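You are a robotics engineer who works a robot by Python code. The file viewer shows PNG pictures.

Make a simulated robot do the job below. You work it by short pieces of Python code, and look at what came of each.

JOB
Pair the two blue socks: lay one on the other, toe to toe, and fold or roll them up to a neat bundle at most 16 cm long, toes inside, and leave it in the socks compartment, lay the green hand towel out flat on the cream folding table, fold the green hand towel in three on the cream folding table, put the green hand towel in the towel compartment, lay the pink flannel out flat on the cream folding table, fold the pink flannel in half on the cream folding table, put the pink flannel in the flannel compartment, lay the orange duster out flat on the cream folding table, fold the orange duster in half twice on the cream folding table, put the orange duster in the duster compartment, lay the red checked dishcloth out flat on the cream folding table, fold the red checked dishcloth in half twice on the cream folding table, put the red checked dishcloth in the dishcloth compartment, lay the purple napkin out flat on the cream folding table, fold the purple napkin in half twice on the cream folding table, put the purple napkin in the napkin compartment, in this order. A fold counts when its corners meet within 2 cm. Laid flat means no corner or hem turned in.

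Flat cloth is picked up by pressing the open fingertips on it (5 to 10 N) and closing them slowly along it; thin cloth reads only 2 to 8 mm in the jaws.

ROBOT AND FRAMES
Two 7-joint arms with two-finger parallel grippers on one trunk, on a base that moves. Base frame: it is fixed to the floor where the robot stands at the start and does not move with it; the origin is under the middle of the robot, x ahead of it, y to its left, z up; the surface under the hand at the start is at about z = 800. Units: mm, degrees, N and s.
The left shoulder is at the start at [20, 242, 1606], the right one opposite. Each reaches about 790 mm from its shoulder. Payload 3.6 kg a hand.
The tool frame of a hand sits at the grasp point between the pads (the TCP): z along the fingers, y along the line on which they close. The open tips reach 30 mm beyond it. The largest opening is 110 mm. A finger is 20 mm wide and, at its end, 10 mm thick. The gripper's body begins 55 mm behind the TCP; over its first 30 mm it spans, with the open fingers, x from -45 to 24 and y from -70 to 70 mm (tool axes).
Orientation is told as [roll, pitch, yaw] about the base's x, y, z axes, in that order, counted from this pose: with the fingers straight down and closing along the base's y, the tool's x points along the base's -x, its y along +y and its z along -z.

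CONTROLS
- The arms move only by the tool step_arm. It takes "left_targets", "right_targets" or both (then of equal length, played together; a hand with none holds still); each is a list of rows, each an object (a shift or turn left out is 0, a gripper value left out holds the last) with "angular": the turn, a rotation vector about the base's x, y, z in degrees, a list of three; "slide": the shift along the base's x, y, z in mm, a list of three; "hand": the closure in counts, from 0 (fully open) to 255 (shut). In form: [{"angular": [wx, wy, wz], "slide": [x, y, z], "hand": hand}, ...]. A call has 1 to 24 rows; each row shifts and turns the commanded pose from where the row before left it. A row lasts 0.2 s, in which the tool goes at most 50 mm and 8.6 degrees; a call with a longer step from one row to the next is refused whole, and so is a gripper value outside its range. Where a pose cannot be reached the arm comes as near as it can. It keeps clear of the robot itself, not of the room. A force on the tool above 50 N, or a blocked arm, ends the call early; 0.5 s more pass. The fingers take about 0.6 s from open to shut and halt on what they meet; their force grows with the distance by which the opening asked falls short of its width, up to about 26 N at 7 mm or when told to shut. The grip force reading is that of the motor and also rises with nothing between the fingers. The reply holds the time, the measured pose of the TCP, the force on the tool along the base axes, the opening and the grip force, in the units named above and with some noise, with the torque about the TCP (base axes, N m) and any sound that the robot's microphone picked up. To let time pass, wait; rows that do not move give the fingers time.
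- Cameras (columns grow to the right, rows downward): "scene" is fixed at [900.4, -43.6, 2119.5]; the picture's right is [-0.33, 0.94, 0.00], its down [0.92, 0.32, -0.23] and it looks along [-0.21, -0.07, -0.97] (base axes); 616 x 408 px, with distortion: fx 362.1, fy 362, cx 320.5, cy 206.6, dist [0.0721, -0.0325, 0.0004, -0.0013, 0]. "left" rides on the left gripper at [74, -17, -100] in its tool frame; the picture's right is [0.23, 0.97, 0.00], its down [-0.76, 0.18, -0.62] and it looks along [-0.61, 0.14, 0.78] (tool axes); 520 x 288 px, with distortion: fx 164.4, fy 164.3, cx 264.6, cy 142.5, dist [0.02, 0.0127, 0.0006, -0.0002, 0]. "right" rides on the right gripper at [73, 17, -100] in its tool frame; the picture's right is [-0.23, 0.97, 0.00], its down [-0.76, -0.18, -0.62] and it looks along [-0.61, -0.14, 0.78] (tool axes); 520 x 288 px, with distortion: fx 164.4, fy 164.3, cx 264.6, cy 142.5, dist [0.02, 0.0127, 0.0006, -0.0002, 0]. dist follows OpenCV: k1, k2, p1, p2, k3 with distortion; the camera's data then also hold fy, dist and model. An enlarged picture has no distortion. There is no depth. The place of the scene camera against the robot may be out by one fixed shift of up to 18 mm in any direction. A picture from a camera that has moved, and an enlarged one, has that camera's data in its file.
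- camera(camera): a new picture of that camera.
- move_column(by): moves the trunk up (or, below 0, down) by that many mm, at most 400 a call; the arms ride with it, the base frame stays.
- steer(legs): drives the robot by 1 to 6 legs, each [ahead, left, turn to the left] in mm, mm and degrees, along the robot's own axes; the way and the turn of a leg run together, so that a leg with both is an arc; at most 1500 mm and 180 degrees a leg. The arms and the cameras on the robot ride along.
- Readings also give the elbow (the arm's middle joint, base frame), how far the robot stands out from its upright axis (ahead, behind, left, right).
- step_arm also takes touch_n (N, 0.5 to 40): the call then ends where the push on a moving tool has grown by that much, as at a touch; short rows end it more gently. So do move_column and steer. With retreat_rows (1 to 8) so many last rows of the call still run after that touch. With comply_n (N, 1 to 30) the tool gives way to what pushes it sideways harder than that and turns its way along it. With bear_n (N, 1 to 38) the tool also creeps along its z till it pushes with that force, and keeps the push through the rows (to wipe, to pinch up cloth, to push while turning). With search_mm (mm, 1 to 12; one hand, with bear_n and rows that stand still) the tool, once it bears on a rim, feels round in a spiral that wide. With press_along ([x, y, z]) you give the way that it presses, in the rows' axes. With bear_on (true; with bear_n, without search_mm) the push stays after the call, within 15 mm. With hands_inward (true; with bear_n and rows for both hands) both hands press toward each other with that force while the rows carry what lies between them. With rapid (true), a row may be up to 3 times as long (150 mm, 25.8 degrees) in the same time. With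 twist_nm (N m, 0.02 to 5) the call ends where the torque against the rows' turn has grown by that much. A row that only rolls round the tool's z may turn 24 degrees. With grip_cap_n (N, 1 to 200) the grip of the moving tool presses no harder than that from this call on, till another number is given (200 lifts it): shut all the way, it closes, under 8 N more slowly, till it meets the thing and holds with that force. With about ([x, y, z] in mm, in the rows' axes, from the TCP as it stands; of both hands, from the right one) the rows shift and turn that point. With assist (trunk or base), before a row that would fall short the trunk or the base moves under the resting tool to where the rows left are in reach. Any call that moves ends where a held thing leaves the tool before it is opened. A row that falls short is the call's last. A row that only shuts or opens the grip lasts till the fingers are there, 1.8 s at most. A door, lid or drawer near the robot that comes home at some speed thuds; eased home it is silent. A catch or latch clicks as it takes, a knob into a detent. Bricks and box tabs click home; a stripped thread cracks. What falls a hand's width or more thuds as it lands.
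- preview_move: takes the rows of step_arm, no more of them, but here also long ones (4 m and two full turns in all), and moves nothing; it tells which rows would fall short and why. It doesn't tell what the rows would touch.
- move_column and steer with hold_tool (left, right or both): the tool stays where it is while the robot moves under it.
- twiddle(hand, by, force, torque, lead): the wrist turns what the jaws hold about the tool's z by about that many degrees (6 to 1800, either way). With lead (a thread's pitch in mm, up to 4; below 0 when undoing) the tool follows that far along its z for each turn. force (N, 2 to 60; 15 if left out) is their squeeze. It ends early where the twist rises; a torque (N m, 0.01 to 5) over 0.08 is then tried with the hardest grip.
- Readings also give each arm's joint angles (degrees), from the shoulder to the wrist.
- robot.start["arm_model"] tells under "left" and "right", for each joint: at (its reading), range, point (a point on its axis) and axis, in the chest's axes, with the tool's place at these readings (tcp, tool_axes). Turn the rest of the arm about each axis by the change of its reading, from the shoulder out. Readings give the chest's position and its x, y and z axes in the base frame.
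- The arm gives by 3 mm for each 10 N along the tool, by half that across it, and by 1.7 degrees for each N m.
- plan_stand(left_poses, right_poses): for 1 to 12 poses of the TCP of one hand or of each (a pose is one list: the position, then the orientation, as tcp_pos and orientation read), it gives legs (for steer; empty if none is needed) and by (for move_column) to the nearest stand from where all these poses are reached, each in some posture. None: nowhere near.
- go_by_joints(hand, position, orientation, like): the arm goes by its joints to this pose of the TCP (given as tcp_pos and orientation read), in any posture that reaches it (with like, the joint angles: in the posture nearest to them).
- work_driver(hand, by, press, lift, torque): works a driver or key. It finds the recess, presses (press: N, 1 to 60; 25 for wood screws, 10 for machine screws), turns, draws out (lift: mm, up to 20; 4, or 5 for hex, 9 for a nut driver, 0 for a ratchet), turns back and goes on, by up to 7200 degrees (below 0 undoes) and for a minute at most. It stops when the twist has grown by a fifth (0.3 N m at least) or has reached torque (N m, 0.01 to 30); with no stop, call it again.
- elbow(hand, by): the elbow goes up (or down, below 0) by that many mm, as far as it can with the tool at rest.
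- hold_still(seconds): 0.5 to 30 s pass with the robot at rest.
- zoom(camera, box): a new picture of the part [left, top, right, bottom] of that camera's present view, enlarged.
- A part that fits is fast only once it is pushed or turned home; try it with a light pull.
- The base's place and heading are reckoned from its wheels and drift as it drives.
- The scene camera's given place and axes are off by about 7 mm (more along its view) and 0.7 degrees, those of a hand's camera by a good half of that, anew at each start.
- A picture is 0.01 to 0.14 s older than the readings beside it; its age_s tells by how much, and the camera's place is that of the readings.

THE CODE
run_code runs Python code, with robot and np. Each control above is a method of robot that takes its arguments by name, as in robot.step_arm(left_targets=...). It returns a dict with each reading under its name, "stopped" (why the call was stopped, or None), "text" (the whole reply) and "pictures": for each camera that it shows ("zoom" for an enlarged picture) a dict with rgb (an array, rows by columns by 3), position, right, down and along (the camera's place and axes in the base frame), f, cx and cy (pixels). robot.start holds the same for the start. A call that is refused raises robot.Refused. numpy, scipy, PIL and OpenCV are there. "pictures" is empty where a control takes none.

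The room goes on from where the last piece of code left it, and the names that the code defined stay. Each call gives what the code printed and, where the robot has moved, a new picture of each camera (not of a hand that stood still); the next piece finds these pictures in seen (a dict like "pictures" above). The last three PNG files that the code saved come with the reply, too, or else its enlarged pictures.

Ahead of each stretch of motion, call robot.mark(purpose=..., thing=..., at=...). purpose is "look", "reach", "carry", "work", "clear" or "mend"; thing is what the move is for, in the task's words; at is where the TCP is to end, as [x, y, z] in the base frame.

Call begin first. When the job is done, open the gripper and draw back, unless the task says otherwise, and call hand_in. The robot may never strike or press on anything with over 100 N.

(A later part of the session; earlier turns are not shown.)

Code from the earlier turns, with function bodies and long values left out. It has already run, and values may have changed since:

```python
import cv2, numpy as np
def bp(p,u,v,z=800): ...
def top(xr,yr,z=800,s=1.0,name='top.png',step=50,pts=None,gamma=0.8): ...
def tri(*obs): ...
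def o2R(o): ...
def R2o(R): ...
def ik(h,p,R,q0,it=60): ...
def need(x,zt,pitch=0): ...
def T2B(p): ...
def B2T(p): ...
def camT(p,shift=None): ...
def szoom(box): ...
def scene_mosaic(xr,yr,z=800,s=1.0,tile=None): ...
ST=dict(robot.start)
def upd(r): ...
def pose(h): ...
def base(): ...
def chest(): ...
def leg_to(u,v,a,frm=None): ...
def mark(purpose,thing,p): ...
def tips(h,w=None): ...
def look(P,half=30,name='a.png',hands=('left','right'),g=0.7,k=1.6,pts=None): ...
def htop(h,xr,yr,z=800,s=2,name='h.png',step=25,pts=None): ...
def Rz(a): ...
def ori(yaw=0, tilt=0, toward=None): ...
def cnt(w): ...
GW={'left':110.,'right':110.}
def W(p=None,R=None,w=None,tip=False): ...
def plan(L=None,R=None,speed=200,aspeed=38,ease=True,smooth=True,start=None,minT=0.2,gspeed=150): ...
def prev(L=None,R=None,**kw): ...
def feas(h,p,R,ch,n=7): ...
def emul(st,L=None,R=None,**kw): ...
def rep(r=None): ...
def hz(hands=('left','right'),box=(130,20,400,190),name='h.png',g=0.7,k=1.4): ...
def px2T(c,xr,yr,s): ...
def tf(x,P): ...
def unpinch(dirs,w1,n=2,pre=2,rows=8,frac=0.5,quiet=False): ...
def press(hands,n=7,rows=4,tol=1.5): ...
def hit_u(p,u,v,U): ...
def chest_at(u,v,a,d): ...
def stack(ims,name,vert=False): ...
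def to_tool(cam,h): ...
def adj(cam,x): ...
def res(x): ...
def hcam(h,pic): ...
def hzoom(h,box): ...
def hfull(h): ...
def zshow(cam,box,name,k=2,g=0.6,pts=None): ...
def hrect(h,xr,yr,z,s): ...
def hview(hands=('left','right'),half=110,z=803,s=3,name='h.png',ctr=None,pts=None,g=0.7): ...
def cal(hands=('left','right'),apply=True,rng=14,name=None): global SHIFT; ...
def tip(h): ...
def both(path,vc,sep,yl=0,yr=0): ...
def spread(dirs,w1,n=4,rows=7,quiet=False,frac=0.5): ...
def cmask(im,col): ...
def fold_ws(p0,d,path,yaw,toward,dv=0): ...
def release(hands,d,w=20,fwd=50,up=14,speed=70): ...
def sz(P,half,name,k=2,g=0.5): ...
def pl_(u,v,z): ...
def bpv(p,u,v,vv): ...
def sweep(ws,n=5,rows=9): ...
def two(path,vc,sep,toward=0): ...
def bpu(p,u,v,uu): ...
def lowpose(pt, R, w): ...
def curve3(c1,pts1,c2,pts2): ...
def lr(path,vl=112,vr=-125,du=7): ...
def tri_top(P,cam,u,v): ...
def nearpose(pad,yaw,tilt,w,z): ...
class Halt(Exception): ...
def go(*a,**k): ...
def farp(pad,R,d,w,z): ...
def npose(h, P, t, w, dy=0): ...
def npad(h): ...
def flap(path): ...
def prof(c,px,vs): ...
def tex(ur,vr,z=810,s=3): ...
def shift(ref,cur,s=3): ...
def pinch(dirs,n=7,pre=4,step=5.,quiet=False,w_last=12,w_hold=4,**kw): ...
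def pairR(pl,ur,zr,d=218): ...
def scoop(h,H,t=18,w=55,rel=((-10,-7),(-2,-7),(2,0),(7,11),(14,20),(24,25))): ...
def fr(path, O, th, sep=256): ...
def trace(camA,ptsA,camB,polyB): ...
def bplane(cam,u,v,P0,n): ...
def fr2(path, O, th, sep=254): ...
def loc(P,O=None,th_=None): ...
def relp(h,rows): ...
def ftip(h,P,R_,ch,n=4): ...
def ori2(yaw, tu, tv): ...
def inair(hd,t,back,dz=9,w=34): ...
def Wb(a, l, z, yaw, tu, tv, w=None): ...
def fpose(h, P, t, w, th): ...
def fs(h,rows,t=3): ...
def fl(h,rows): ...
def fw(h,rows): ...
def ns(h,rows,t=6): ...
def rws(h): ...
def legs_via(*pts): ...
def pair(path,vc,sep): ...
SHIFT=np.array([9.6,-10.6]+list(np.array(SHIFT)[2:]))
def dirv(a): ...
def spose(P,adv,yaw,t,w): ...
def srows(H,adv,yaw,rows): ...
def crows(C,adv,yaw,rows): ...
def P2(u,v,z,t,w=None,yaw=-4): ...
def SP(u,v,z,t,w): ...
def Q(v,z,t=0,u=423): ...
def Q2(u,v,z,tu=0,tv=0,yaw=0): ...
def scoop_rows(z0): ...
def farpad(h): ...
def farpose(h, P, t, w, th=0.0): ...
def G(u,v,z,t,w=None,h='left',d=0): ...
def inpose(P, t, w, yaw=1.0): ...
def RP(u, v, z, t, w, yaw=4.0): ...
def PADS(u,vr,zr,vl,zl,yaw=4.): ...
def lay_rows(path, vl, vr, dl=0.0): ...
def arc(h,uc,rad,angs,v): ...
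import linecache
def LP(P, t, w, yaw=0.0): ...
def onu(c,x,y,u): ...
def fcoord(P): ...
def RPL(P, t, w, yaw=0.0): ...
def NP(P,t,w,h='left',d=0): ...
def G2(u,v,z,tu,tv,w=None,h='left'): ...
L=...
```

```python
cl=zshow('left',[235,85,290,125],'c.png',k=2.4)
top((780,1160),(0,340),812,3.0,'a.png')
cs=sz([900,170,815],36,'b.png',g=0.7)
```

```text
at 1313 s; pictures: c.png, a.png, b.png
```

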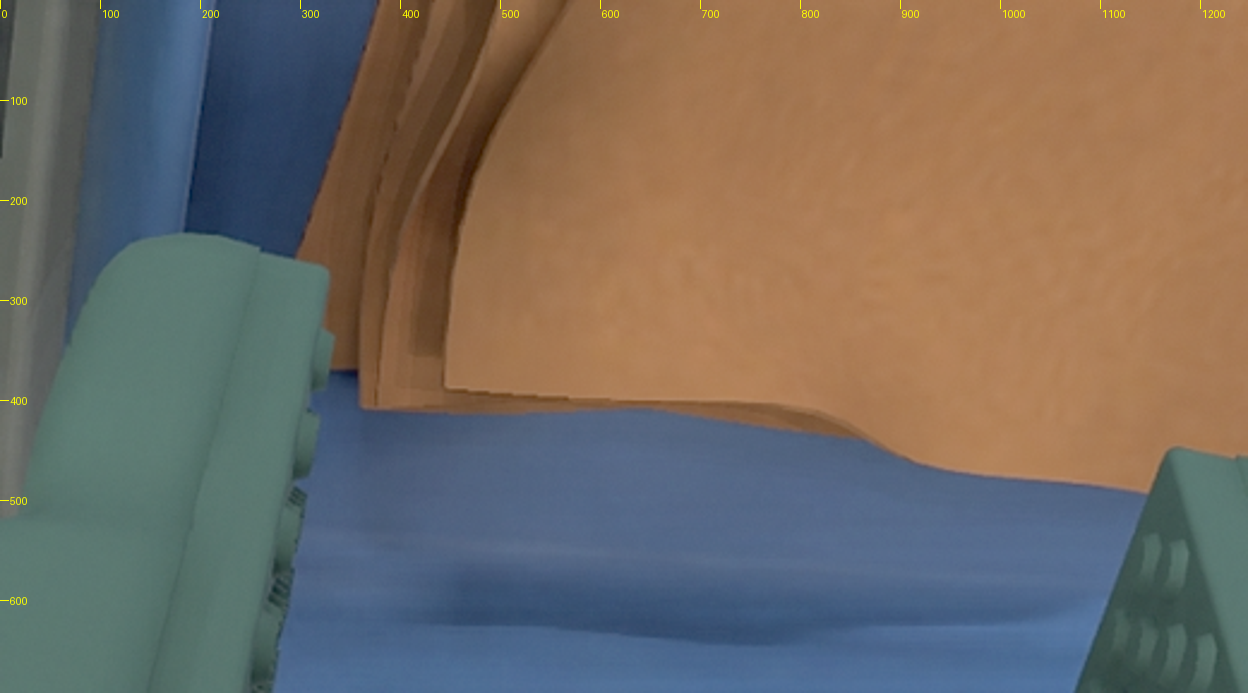

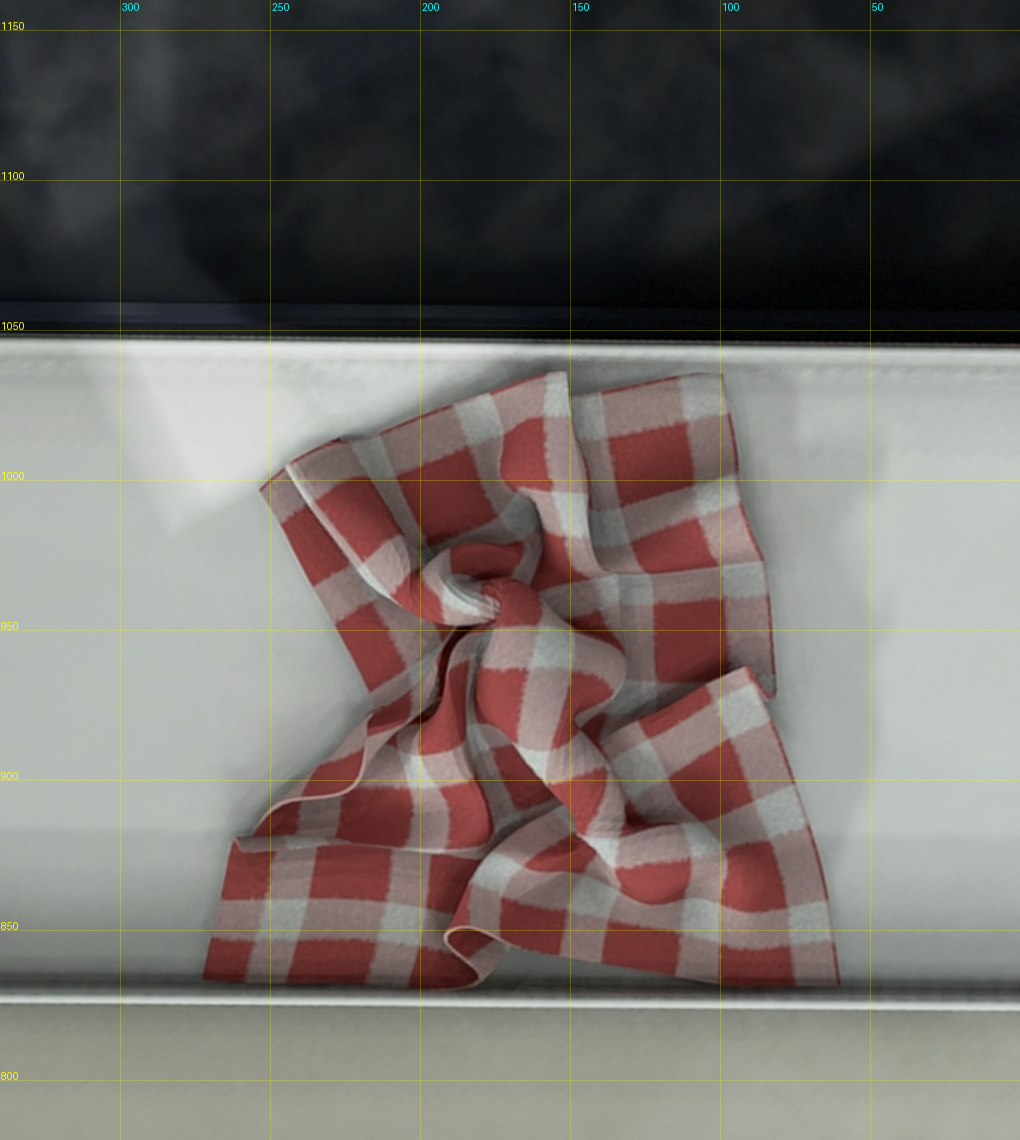

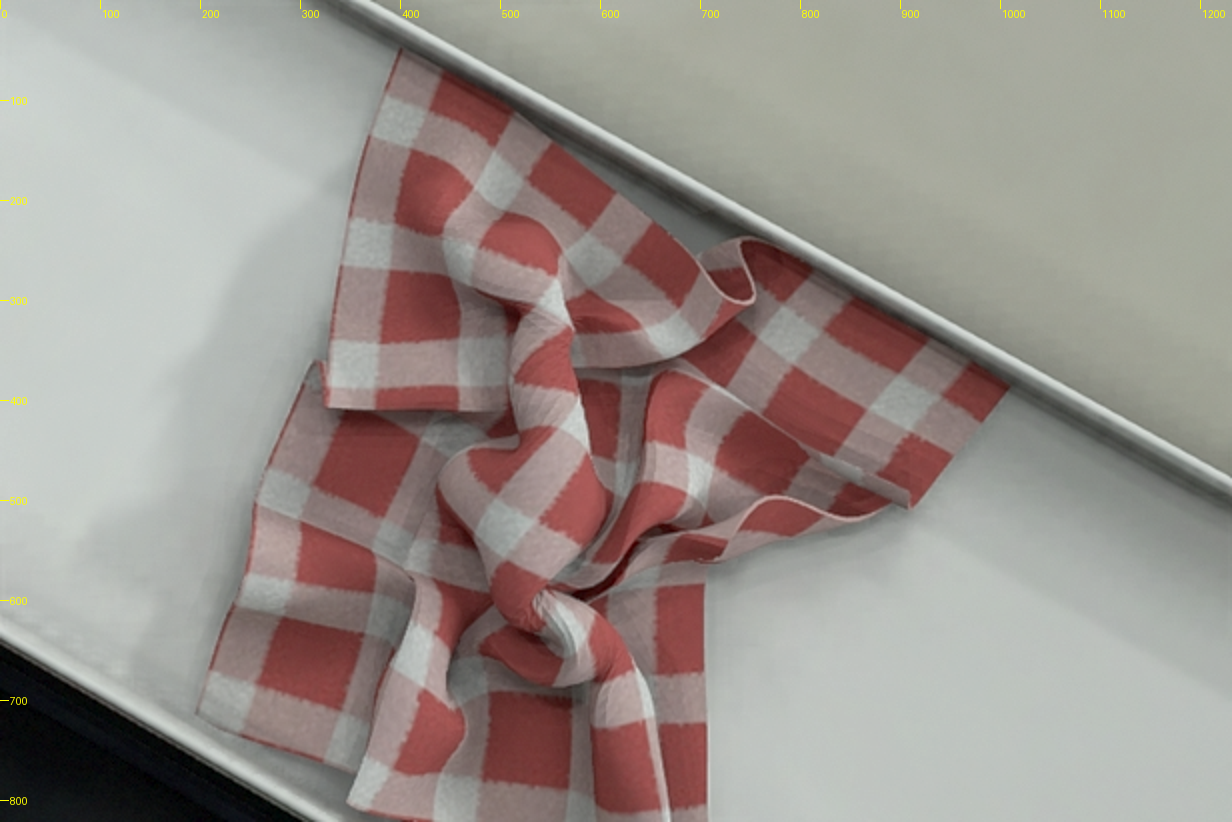

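```python
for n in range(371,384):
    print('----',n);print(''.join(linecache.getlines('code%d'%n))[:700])
for st in [(176,40,0,480),(176,40,6,480),(165,60,4,480),(150,90,3,480)]:
  for t in (8,12,16):
    a=emul(st,[W([800,240,900],ori(0,t+5),40,tip=True),W([856,245,805],ori(0,t),40,tip=True)],None)
    b=emul(st,None,[W([800,80,900],ori(0,t+5),40,tip=True),W([854,85,805],ori(0,t),40,tip=True)])
    print(st,t,a[:60],'|',b[:60])
```

```text
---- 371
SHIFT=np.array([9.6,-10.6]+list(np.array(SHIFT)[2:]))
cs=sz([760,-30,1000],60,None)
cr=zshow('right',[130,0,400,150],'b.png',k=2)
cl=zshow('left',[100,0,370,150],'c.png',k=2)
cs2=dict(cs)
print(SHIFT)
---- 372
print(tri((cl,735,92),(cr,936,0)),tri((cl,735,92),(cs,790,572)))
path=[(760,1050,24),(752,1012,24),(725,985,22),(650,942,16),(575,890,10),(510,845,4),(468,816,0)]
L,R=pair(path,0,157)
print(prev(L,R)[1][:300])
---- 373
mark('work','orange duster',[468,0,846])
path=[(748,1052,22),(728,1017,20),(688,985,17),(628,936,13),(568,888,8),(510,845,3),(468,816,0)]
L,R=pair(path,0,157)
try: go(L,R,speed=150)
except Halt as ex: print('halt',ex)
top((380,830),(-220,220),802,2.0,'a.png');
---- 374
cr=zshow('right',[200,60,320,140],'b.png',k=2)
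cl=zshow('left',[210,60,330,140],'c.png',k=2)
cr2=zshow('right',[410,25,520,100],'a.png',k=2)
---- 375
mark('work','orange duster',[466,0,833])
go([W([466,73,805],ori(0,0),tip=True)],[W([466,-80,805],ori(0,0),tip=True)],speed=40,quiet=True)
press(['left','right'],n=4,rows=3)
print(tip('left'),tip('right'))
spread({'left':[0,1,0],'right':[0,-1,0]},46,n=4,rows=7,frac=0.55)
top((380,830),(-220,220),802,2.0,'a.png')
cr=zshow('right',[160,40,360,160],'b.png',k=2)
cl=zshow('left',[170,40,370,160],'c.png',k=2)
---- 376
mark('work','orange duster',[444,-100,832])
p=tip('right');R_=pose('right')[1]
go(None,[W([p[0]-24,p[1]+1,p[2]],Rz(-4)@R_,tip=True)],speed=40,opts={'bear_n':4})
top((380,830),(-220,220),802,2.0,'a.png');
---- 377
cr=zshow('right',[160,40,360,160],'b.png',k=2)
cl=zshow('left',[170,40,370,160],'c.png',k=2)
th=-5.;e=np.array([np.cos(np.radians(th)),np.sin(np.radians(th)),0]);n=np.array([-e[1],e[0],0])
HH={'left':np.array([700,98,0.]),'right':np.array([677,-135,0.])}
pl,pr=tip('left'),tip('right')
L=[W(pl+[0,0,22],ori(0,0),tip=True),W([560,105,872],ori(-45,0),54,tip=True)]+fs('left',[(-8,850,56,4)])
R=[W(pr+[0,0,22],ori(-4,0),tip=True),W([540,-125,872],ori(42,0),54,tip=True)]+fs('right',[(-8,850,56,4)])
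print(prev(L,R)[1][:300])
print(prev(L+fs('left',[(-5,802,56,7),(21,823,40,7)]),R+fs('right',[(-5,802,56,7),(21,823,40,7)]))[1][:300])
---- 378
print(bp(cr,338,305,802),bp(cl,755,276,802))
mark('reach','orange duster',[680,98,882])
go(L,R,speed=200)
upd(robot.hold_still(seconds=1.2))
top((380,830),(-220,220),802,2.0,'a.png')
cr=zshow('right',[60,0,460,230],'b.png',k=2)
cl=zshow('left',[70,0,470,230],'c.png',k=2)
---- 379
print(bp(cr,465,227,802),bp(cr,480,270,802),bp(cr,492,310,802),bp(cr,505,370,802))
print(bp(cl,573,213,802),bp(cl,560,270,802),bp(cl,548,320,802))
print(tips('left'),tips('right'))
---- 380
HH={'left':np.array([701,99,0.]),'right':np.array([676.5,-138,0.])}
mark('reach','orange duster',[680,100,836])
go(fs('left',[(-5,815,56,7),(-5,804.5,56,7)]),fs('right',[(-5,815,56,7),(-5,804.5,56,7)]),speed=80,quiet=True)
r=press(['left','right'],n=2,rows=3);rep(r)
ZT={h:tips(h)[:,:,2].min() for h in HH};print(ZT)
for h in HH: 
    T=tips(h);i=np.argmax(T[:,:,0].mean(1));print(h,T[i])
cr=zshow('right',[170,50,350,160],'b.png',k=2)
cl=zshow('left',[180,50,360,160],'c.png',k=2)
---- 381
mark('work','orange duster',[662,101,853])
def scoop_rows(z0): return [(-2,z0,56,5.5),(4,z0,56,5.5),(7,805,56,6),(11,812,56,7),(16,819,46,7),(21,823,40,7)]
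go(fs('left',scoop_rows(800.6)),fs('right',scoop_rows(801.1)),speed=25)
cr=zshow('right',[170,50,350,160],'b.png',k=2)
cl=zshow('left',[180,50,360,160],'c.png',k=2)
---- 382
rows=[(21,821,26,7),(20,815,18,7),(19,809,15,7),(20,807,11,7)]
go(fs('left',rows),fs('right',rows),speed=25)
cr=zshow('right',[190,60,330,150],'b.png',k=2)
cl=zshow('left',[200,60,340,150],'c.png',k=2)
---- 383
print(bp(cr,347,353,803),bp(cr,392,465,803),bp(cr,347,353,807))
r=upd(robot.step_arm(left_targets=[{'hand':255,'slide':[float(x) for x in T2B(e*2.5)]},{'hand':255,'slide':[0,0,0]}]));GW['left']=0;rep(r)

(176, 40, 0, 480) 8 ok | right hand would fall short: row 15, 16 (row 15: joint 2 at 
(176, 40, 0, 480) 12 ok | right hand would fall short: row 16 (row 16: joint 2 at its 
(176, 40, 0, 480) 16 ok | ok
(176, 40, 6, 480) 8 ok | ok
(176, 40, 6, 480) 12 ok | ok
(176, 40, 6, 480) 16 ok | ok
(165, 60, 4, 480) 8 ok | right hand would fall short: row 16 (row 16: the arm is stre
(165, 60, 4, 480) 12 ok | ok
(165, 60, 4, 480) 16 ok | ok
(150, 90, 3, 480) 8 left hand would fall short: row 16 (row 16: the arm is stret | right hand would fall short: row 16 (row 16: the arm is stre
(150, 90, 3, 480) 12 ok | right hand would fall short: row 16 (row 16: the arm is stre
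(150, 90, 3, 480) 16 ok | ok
at 1313 s; pictures: scene
```

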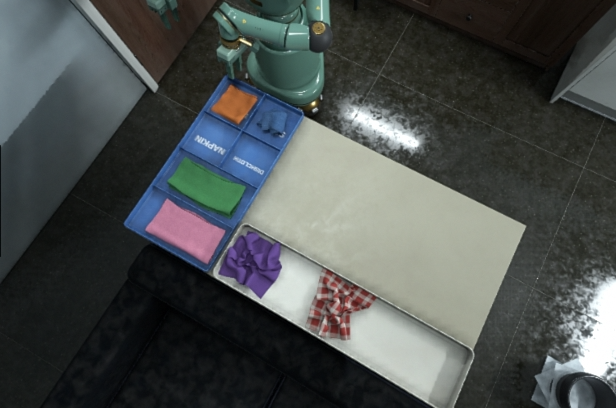

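```python
mark('reach','red checked dishcloth',[848,85,905])
r=upd(robot.steer(legs=[leg_to(175,36,6,frm=base())]));rep(r)
L=[W([740,245,905],ori(-40,12,0),40,tip=True),W([850,252,872],ori(0,12,0),40,tip=True)]
R=[W([730,0,905],ori(42,12,0),40,tip=True),W([852,82,872],ori(0,12,0),40,tip=True)]
print(prev(L,R)[1][:300])
go(L,R,speed=200)
cr=zshow('right',[150,10,400,160],'b.png',k=2.2)
cl=zshow('left',[130,10,380,160],'c.png',k=2.2)
top((780,1080),(0,340),812,3.0,'a.png');
```

```text
L [652.9 233.7 934.4] [ 15.2   0.  -83.6] w 39.7 gf 0.1 F [-0.4 -0.1  0.6] elb [ 481.  490. 1100.] q [  95   36  -83  114  107 -111   22]
R [621.2 -94.1 928.2] [-10.1  -0.3  95.2] w 40.1 gf 0.1 F [-0.1  0.6  0.1] elb [ 531. -378. 1087.] q [  90   51  -79  130  114 -115   27]
t 1318.0 base [168.1  44.3   6.8] chest [ 242.1   55.3 1129.4] bow 11.8 [-243.0, 520.0]
every row is in reach
L [843.8 254.5 901.5] [ -0.2 -11.9   0.2] w 39.7 gf 0.2 F [ 0.  -0.8 -0.3] elb [ 535.  368. 1092.] q [ 95  11 -82  47 104 -95  58]
R [844.9  81.4 899.8] [ -0. -12.   0.] w 40.1 gf 0.1 F [-0.3 -0.2 -1.3] elb [ 595. -117. 1094.] q [ 96   0 -84  43 102 -98  80]
t 1321.5 base [167.9  44.1   6.8] chest [ 242.4   55.6 1129.4] bow 11.8 [-243.0, 520.0]
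at 1321 s; pictures: scene, right, left, b.png, c.png, a.png
```

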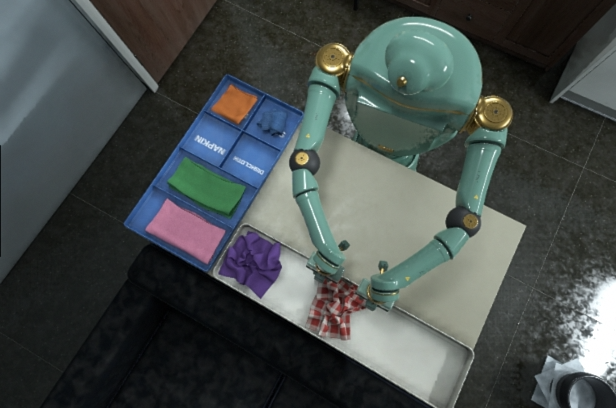

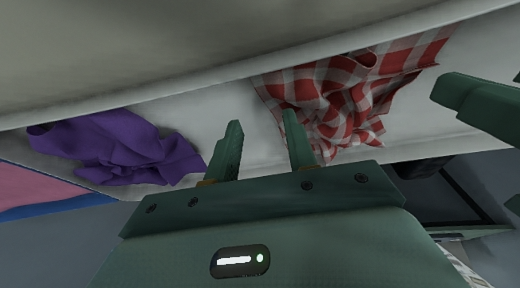

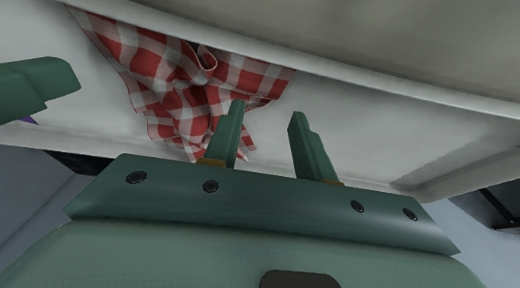

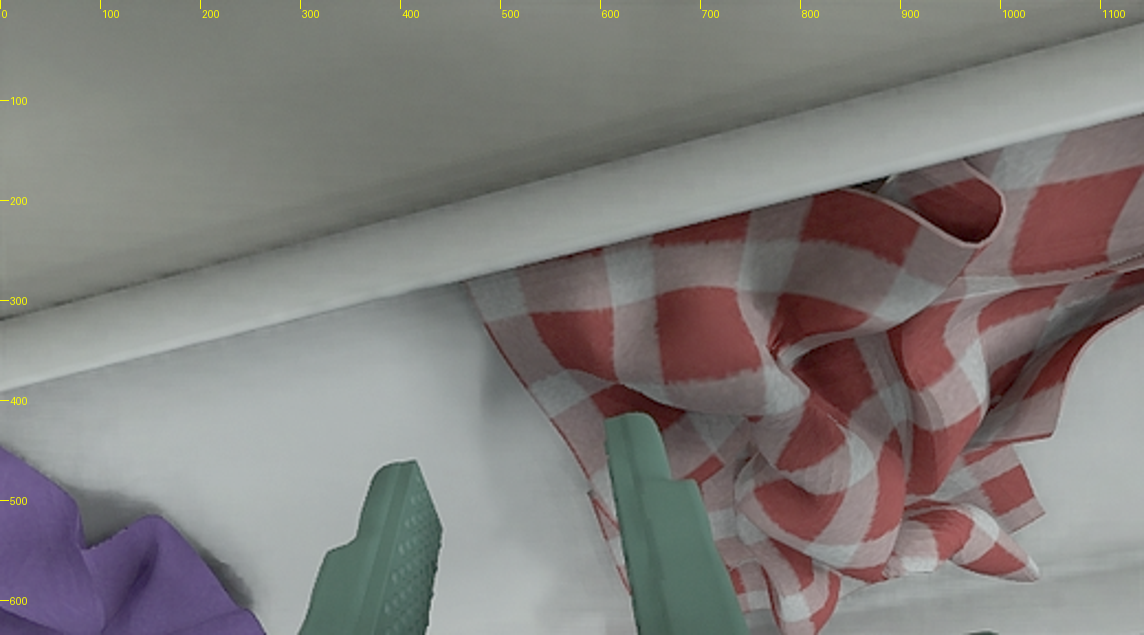

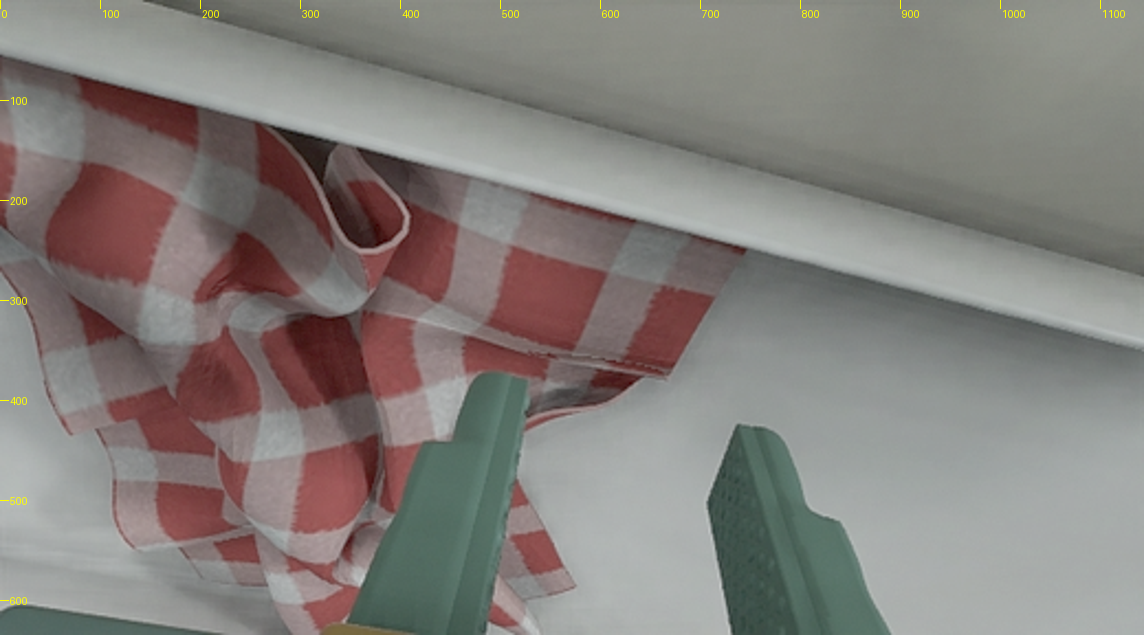

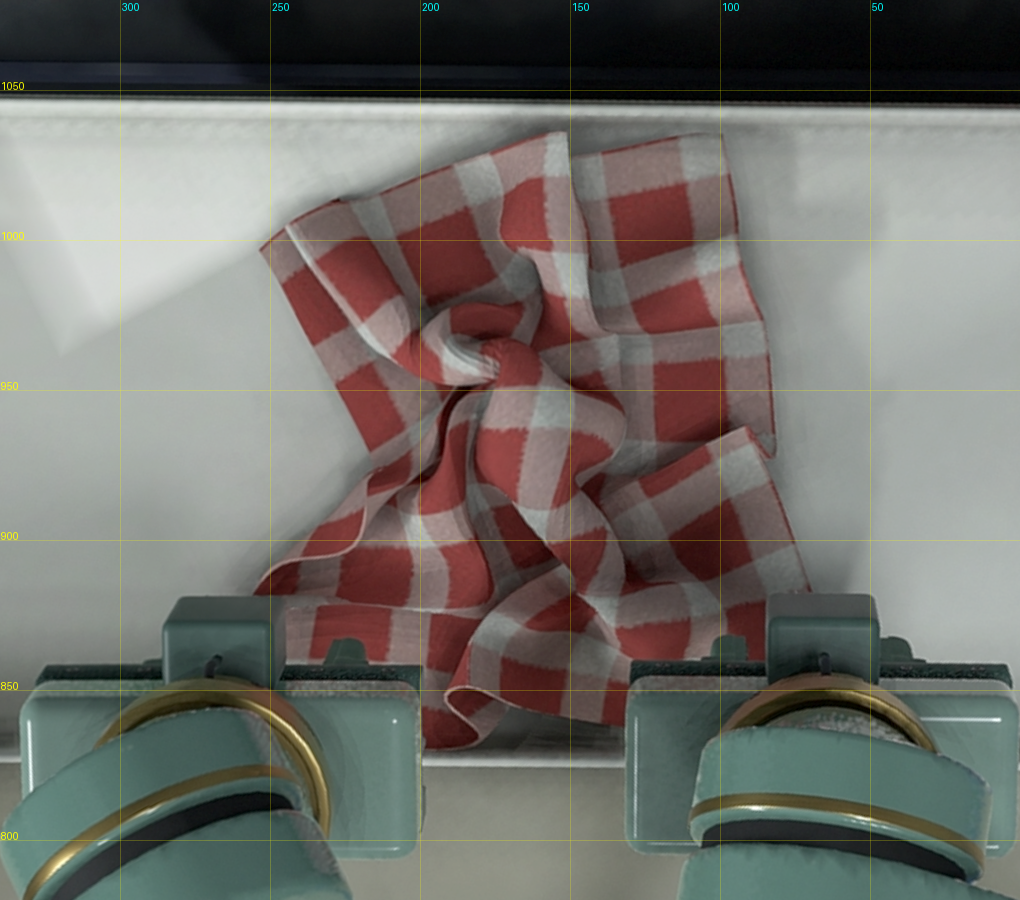

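```python
print('L edge',[bp(cl,*p,806).round(1) for p in ((746,251),(714,297),(668,378))],'fold',[bp(cl,*p,808).round(1) for p in ((530,352),(380,285))],'rim in',[bp(cl,*p,845).round(1) for p in ((746,249),(400,158))])
print('R edge',[bp(cr,*p,808).round(1) for p in ((464,283),(485,323),(530,392),(590,470))],'ridge',[bp(cr,*p,820).round(1) for p in ((560,340),(700,330),(620,385))],'rim in',[bp(cr,*p,845).round(1) for p in ((464,280),(800,197))])
print('tri far-left',tri_top([997,253,812],cl,577,587),'fold end',tri_top([879,261,812],cl,668,378), tri_top([879,261,812],cr,1250,300) if 0 else '')
print('S bend',tri((cl,370,250),(cr,980,243)))
print('edge pt',tri((cl,72,434),(cr,598,478)) )
```

```text
L edge [array([835.2, 279.8, 806. ]), array([849. , 276.3, 806. ]), array([876.7, 271.9, 806. ])] fold [array([877.1, 231.2, 808. ]), array([867. , 189.6, 808. ])] rim in [array([817.3, 269.8, 845. ]), array([817. , 203.4, 845. ])]
R edge [array([835.2,  71.1, 808. ]), array([847.8,  73.2, 808. ]), array([873.4,  80. , 808. ]), array([909.6,  92.4, 808. ])] ridge [array([850.4,  92.9, 820. ]), array([856.9, 129.1, 820. ]), array([868.7, 106.4, 820. ])] rim in [array([815.4,  77.7, 845. ]), array([815.3, 144.9, 845. ])]
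tri far-left (array([998. , 261.2, 794.2]), 6.0) fold end (array([878.3, 267.2, 803.9]), 5.1) 
S bend (array([846.3, 192.5, 826.7]), array([0.4, 0.4]))
edge pt (array([927.7,  95.7, 810.5]), array([11.6, 11.6]))
at 1321 s; pictures: none, as the robot has not moved
```

```python
SHIFT=np.array(SHIFT,float)+T2B(np.array([-7,10,0.]))
print(SHIFT)
for t in (8,10,12):
    print(t,prev([W([842,266,803],ori(0,t),36,tip=True)],[W([841,85,803],ori(0,t),36,tip=True)])[1][:200])
```

```text
[4.3 0.4 0. ]
8 every row is in reach
10 every row is in reach
12 every row is in reach
at 1321 s; pictures: scene
```

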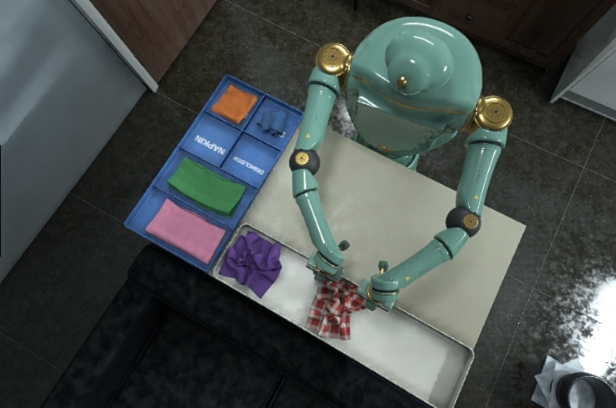

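```python
def side_pose(h,u,vedge,z,w,tu,roll=2.,gap=6,yaw=0.):
    s=1 if h=='left' else -1
    return W([u,vedge+s*(gap-w/2),z],ori2(yaw,tu,-s*roll),w,tip=True)
for t in (3,5,6,7,8):
    tx=prev([side_pose('left',841,278,803,36,t)],[side_pose('right',840,72,803,36,t)])[1];print(t,tx[:120])
    if 'short' not in tx: break
TU=t+1
mark('reach','red checked dishcloth',[838,266,848])
go([side_pose('left',842,278,850,36,TU+2),side_pose('left',841,278,819,36,TU)],[side_pose('right',841,72,850,36,TU+2),side_pose('right',840,72,819,36,TU)],speed=80)
cr=zshow('right',[190,40,360,150],'b.png',k=2.2)
cl=zshow('left',[170,40,340,150],'c.png',k=2.2)
print(tips('left')[:,:2].mean(1),tips('right')[:,:2].mean(1))
```

```text
3 right hand would fall short: row 3 (row 3: the arm is stretched; short by 4.0 mm and 1.0 degrees; the last pose is in re
5 every row is in reach
L [837.7 263.8 849.4] [-1.5 -6.3  0. ] w 36.6 gf 0.1 F [-0.1  1.1  0.2] elb [ 538.  340. 1069.] q [ 90   7 -81  35 105 -94  49]
R [837.3  85.1 849.5] [ 2.  -6.  -0.4] w 36.0 gf 0.0 F [ 0.3  0.1 -0.3] elb [ 586.  -95. 1073.] q [ 91  -4 -82  32 103 -95  72]
t 1323.0 base [168.   44.2   6.8] chest [ 242.4   55.6 1129.4] bow 11.8 [-243.0, 520.0]
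[[841.  244.7 820.1]
 [841.1 281.3 819.1]] [[840.4  68.1 819.1]
 [840.5 104.1 820.3]]
at 1323 s; pictures: scene, right, left, b.png, c.png
```

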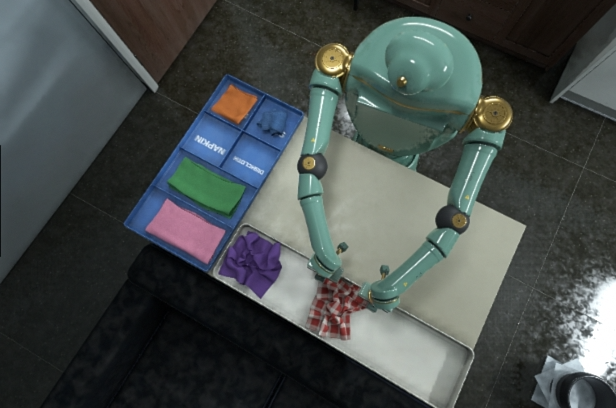

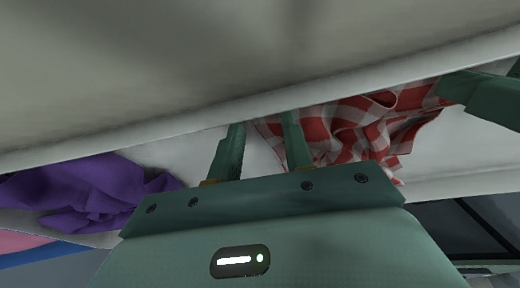

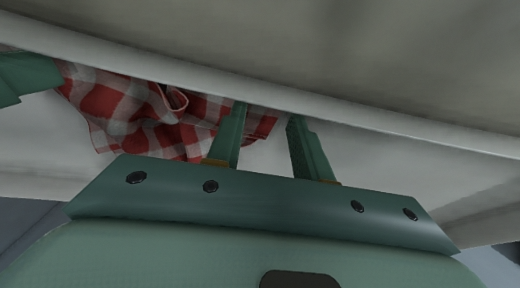

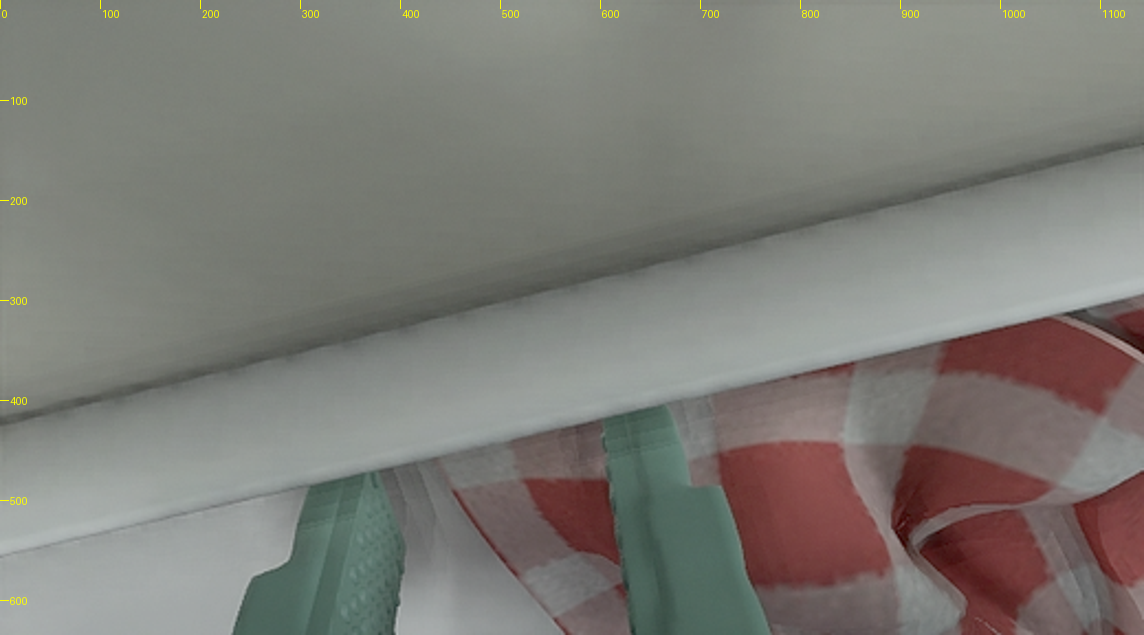

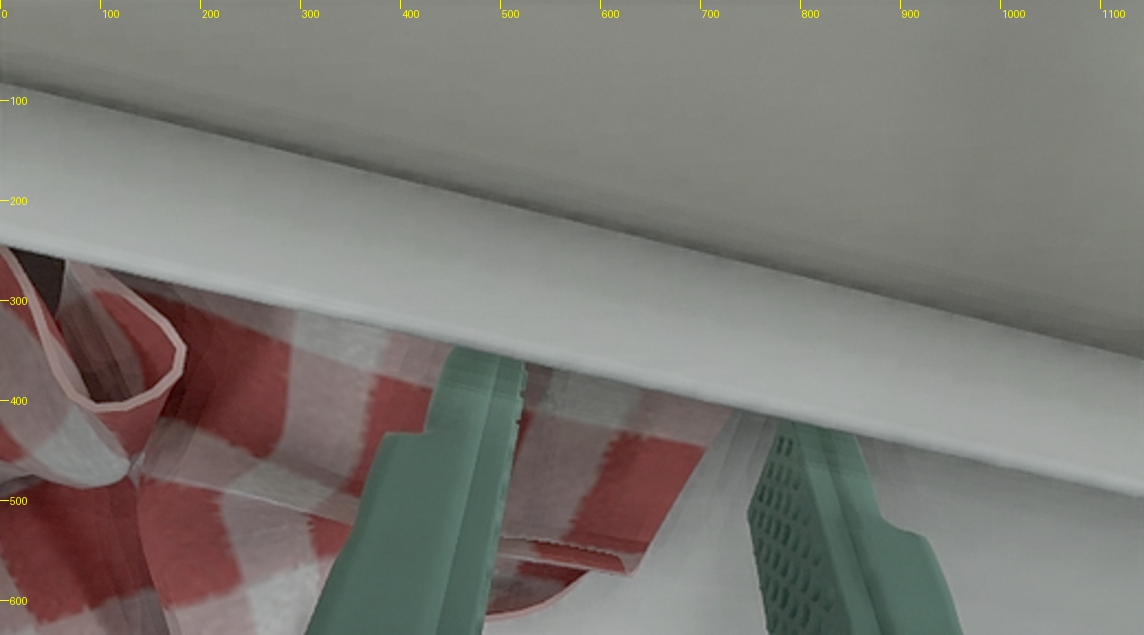

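```python
el=bp(cl,728,410,806);er=bp(cr,440,458,807);print(el,er,bp(cl,704,448,806),bp(cr,453,490,807))
vl=el[1]+1.5;vr=er[1]-1
mark('work','red checked dishcloth',[838,250,835])
go([side_pose('left',841,vl,808,36,TU)],[side_pose('right',840,vr,808,36,TU)],speed=40,quiet=True)
r=press(['left','right'],n=4.5,rows=2)
for h in ('left','right'): print(tips(h)[:,:2].mean(1),B2T(ST[h+'_contact_force']))
r=pinch({'left':[0,-1,0],'right':[0,1,0]},n=4.5,pre=0,step=4.5)
print(tip('left'),tip('right'))
cr=zshow('right',[190,40,360,150],'b.png',k=2.2)
cl=zshow('left',[170,40,340,150],'c.png',k=2.2)
top((780,1000),(0,340),812,3.0,'a.png');
```

```text
[841.  277.6 806. ] [842.2  73.3 807. ] [849.1 276.  806. ] [849.5  73.6 807. ]
[[840.6 250.6 806.2]
 [840.8 287.2 805. ]] [1.3 1.2 3.3]
[[840.9  65.8 805.4]
 [840.7 101.8 806.6]] [1.6 0.7 4.9]
L [837.6 252.7 836.6] [-2.3 -6.1 -0. ] w 2.8 gf 6.1 F [1.1 0.3 3.9] elb [ 538.  329. 1067.] q [ 89   4 -80  30 104 -92  46]
R [836.2  97.6 836. ] [ 2.  -6.1  0. ] w 3.1 gf 4.3 F [-1.6 -0.2  4.3] elb [ 573.  -57. 1068.] q [ 90 -11 -81  19 101 -91  64]
t 1327.9 base [168.   44.1   6.8] chest [ 241.6   55.6 1129.5] bow 11.7 [-243.0, 520.0]
[840.8 251.5 806.8] [839.4  98.6 806.2]
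at 1328 s; pictures: scene, right, left, b.png, c.png, a.png
```

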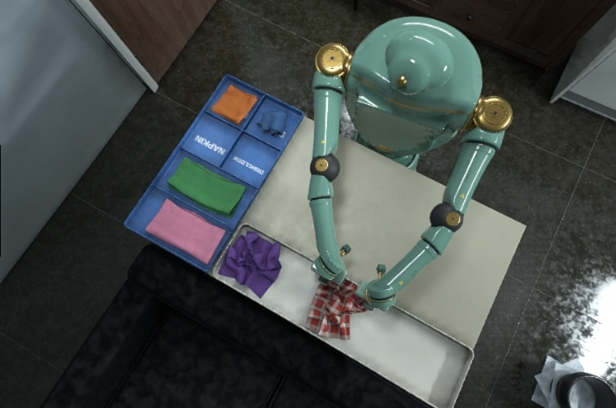

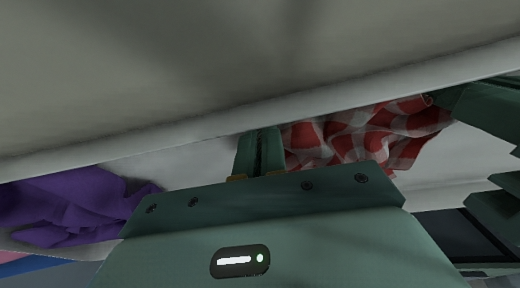

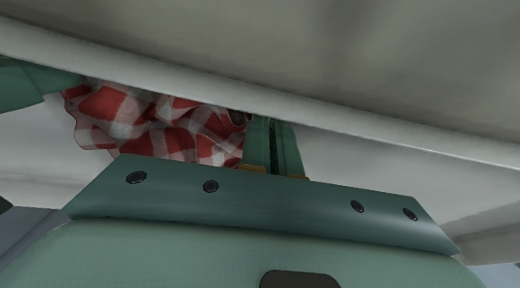

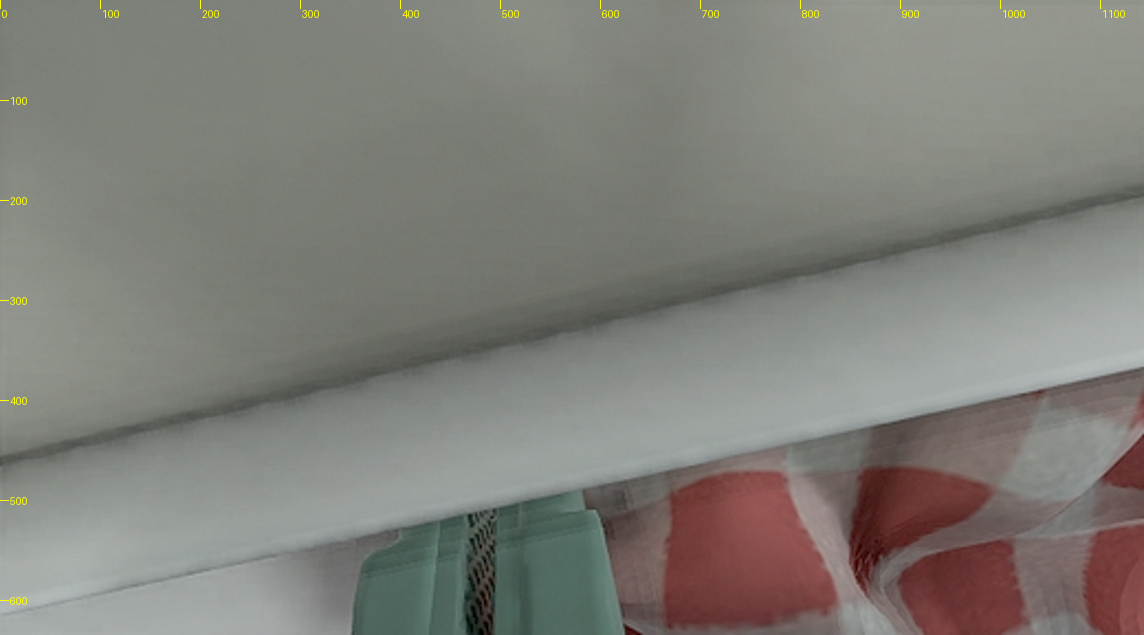

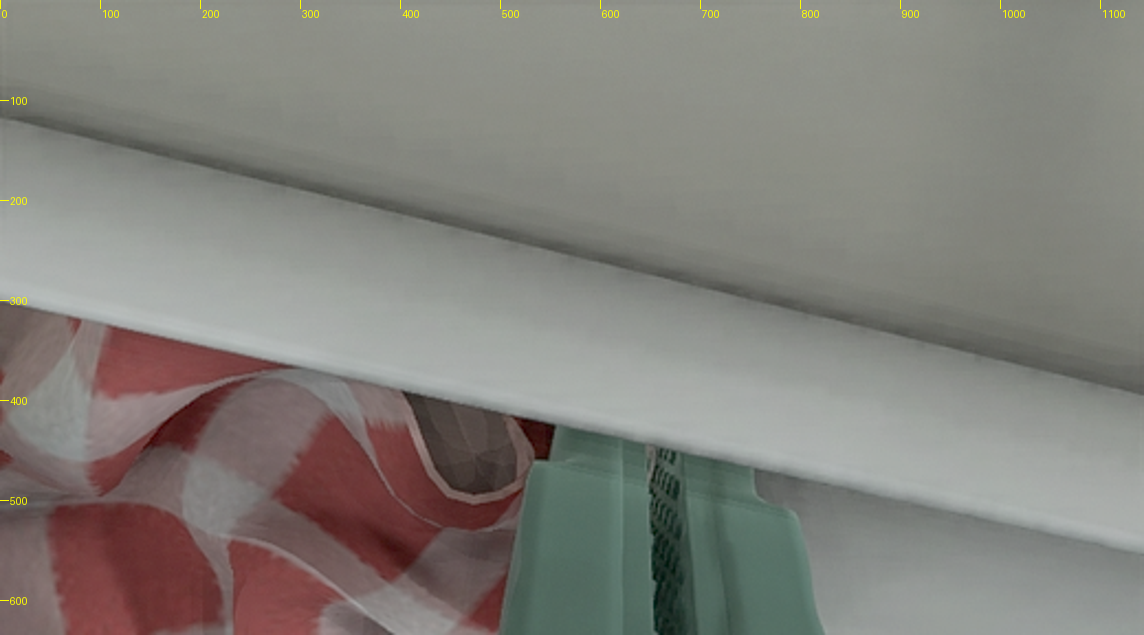

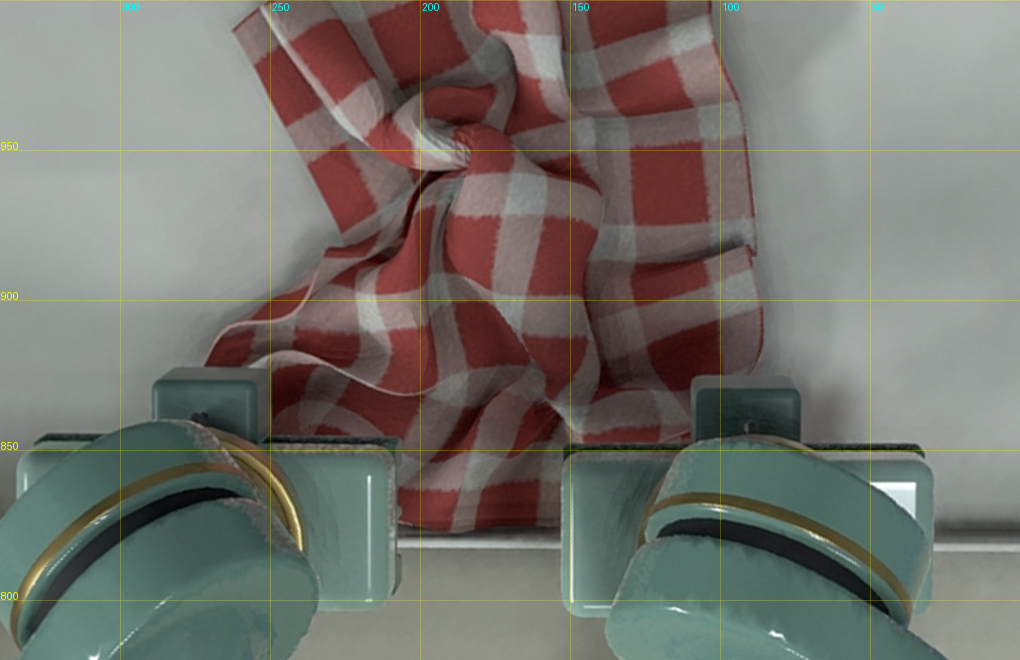

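```python
GW['left']=GW['right']=0
mark('carry','red checked dishcloth',[845,262,910])
try: go([W([843,252,830],ori(0,8),tip=True),W([850,262,882],ori(0,12),tip=True)],[W([842,98,830],ori(0,8),tip=True),W([850,86,882],ori(0,12),tip=True)],speed=80)
except Halt as ex: print('halt',ex)
cr=zshow('right',[200,40,460,185],'b.png',k=2.2)
cl=zshow('left',[70,30,330,175],'c.png',k=2.2)
top((780,1080),(0,340),812,3.0,'a.png');
```

```text
L [843.5 261.8 908.6] [ -0.1 -11.7   0.3] w 2.9 gf 5.8 F [-0.3 -0.4 -0.2] elb [ 536.  370. 1093.] q [ 95  12 -80  47 103 -98  58]
R [844.6  85.9 910.6] [ -0.3 -11.7   0.4] w 2.8 gf 3.0 F [-0.7 -0.4  0. ] elb [ 593. -112. 1096.] q [  95   -1  -81   41  101 -101   80]
t 1329.6 base [168.   44.1   6.8] chest [ 242.5   55.5 1129.3] bow 11.8 [-243.0, 520.0]
at 1330 s; pictures: scene, right, left, b.png, c.png, a.png
```

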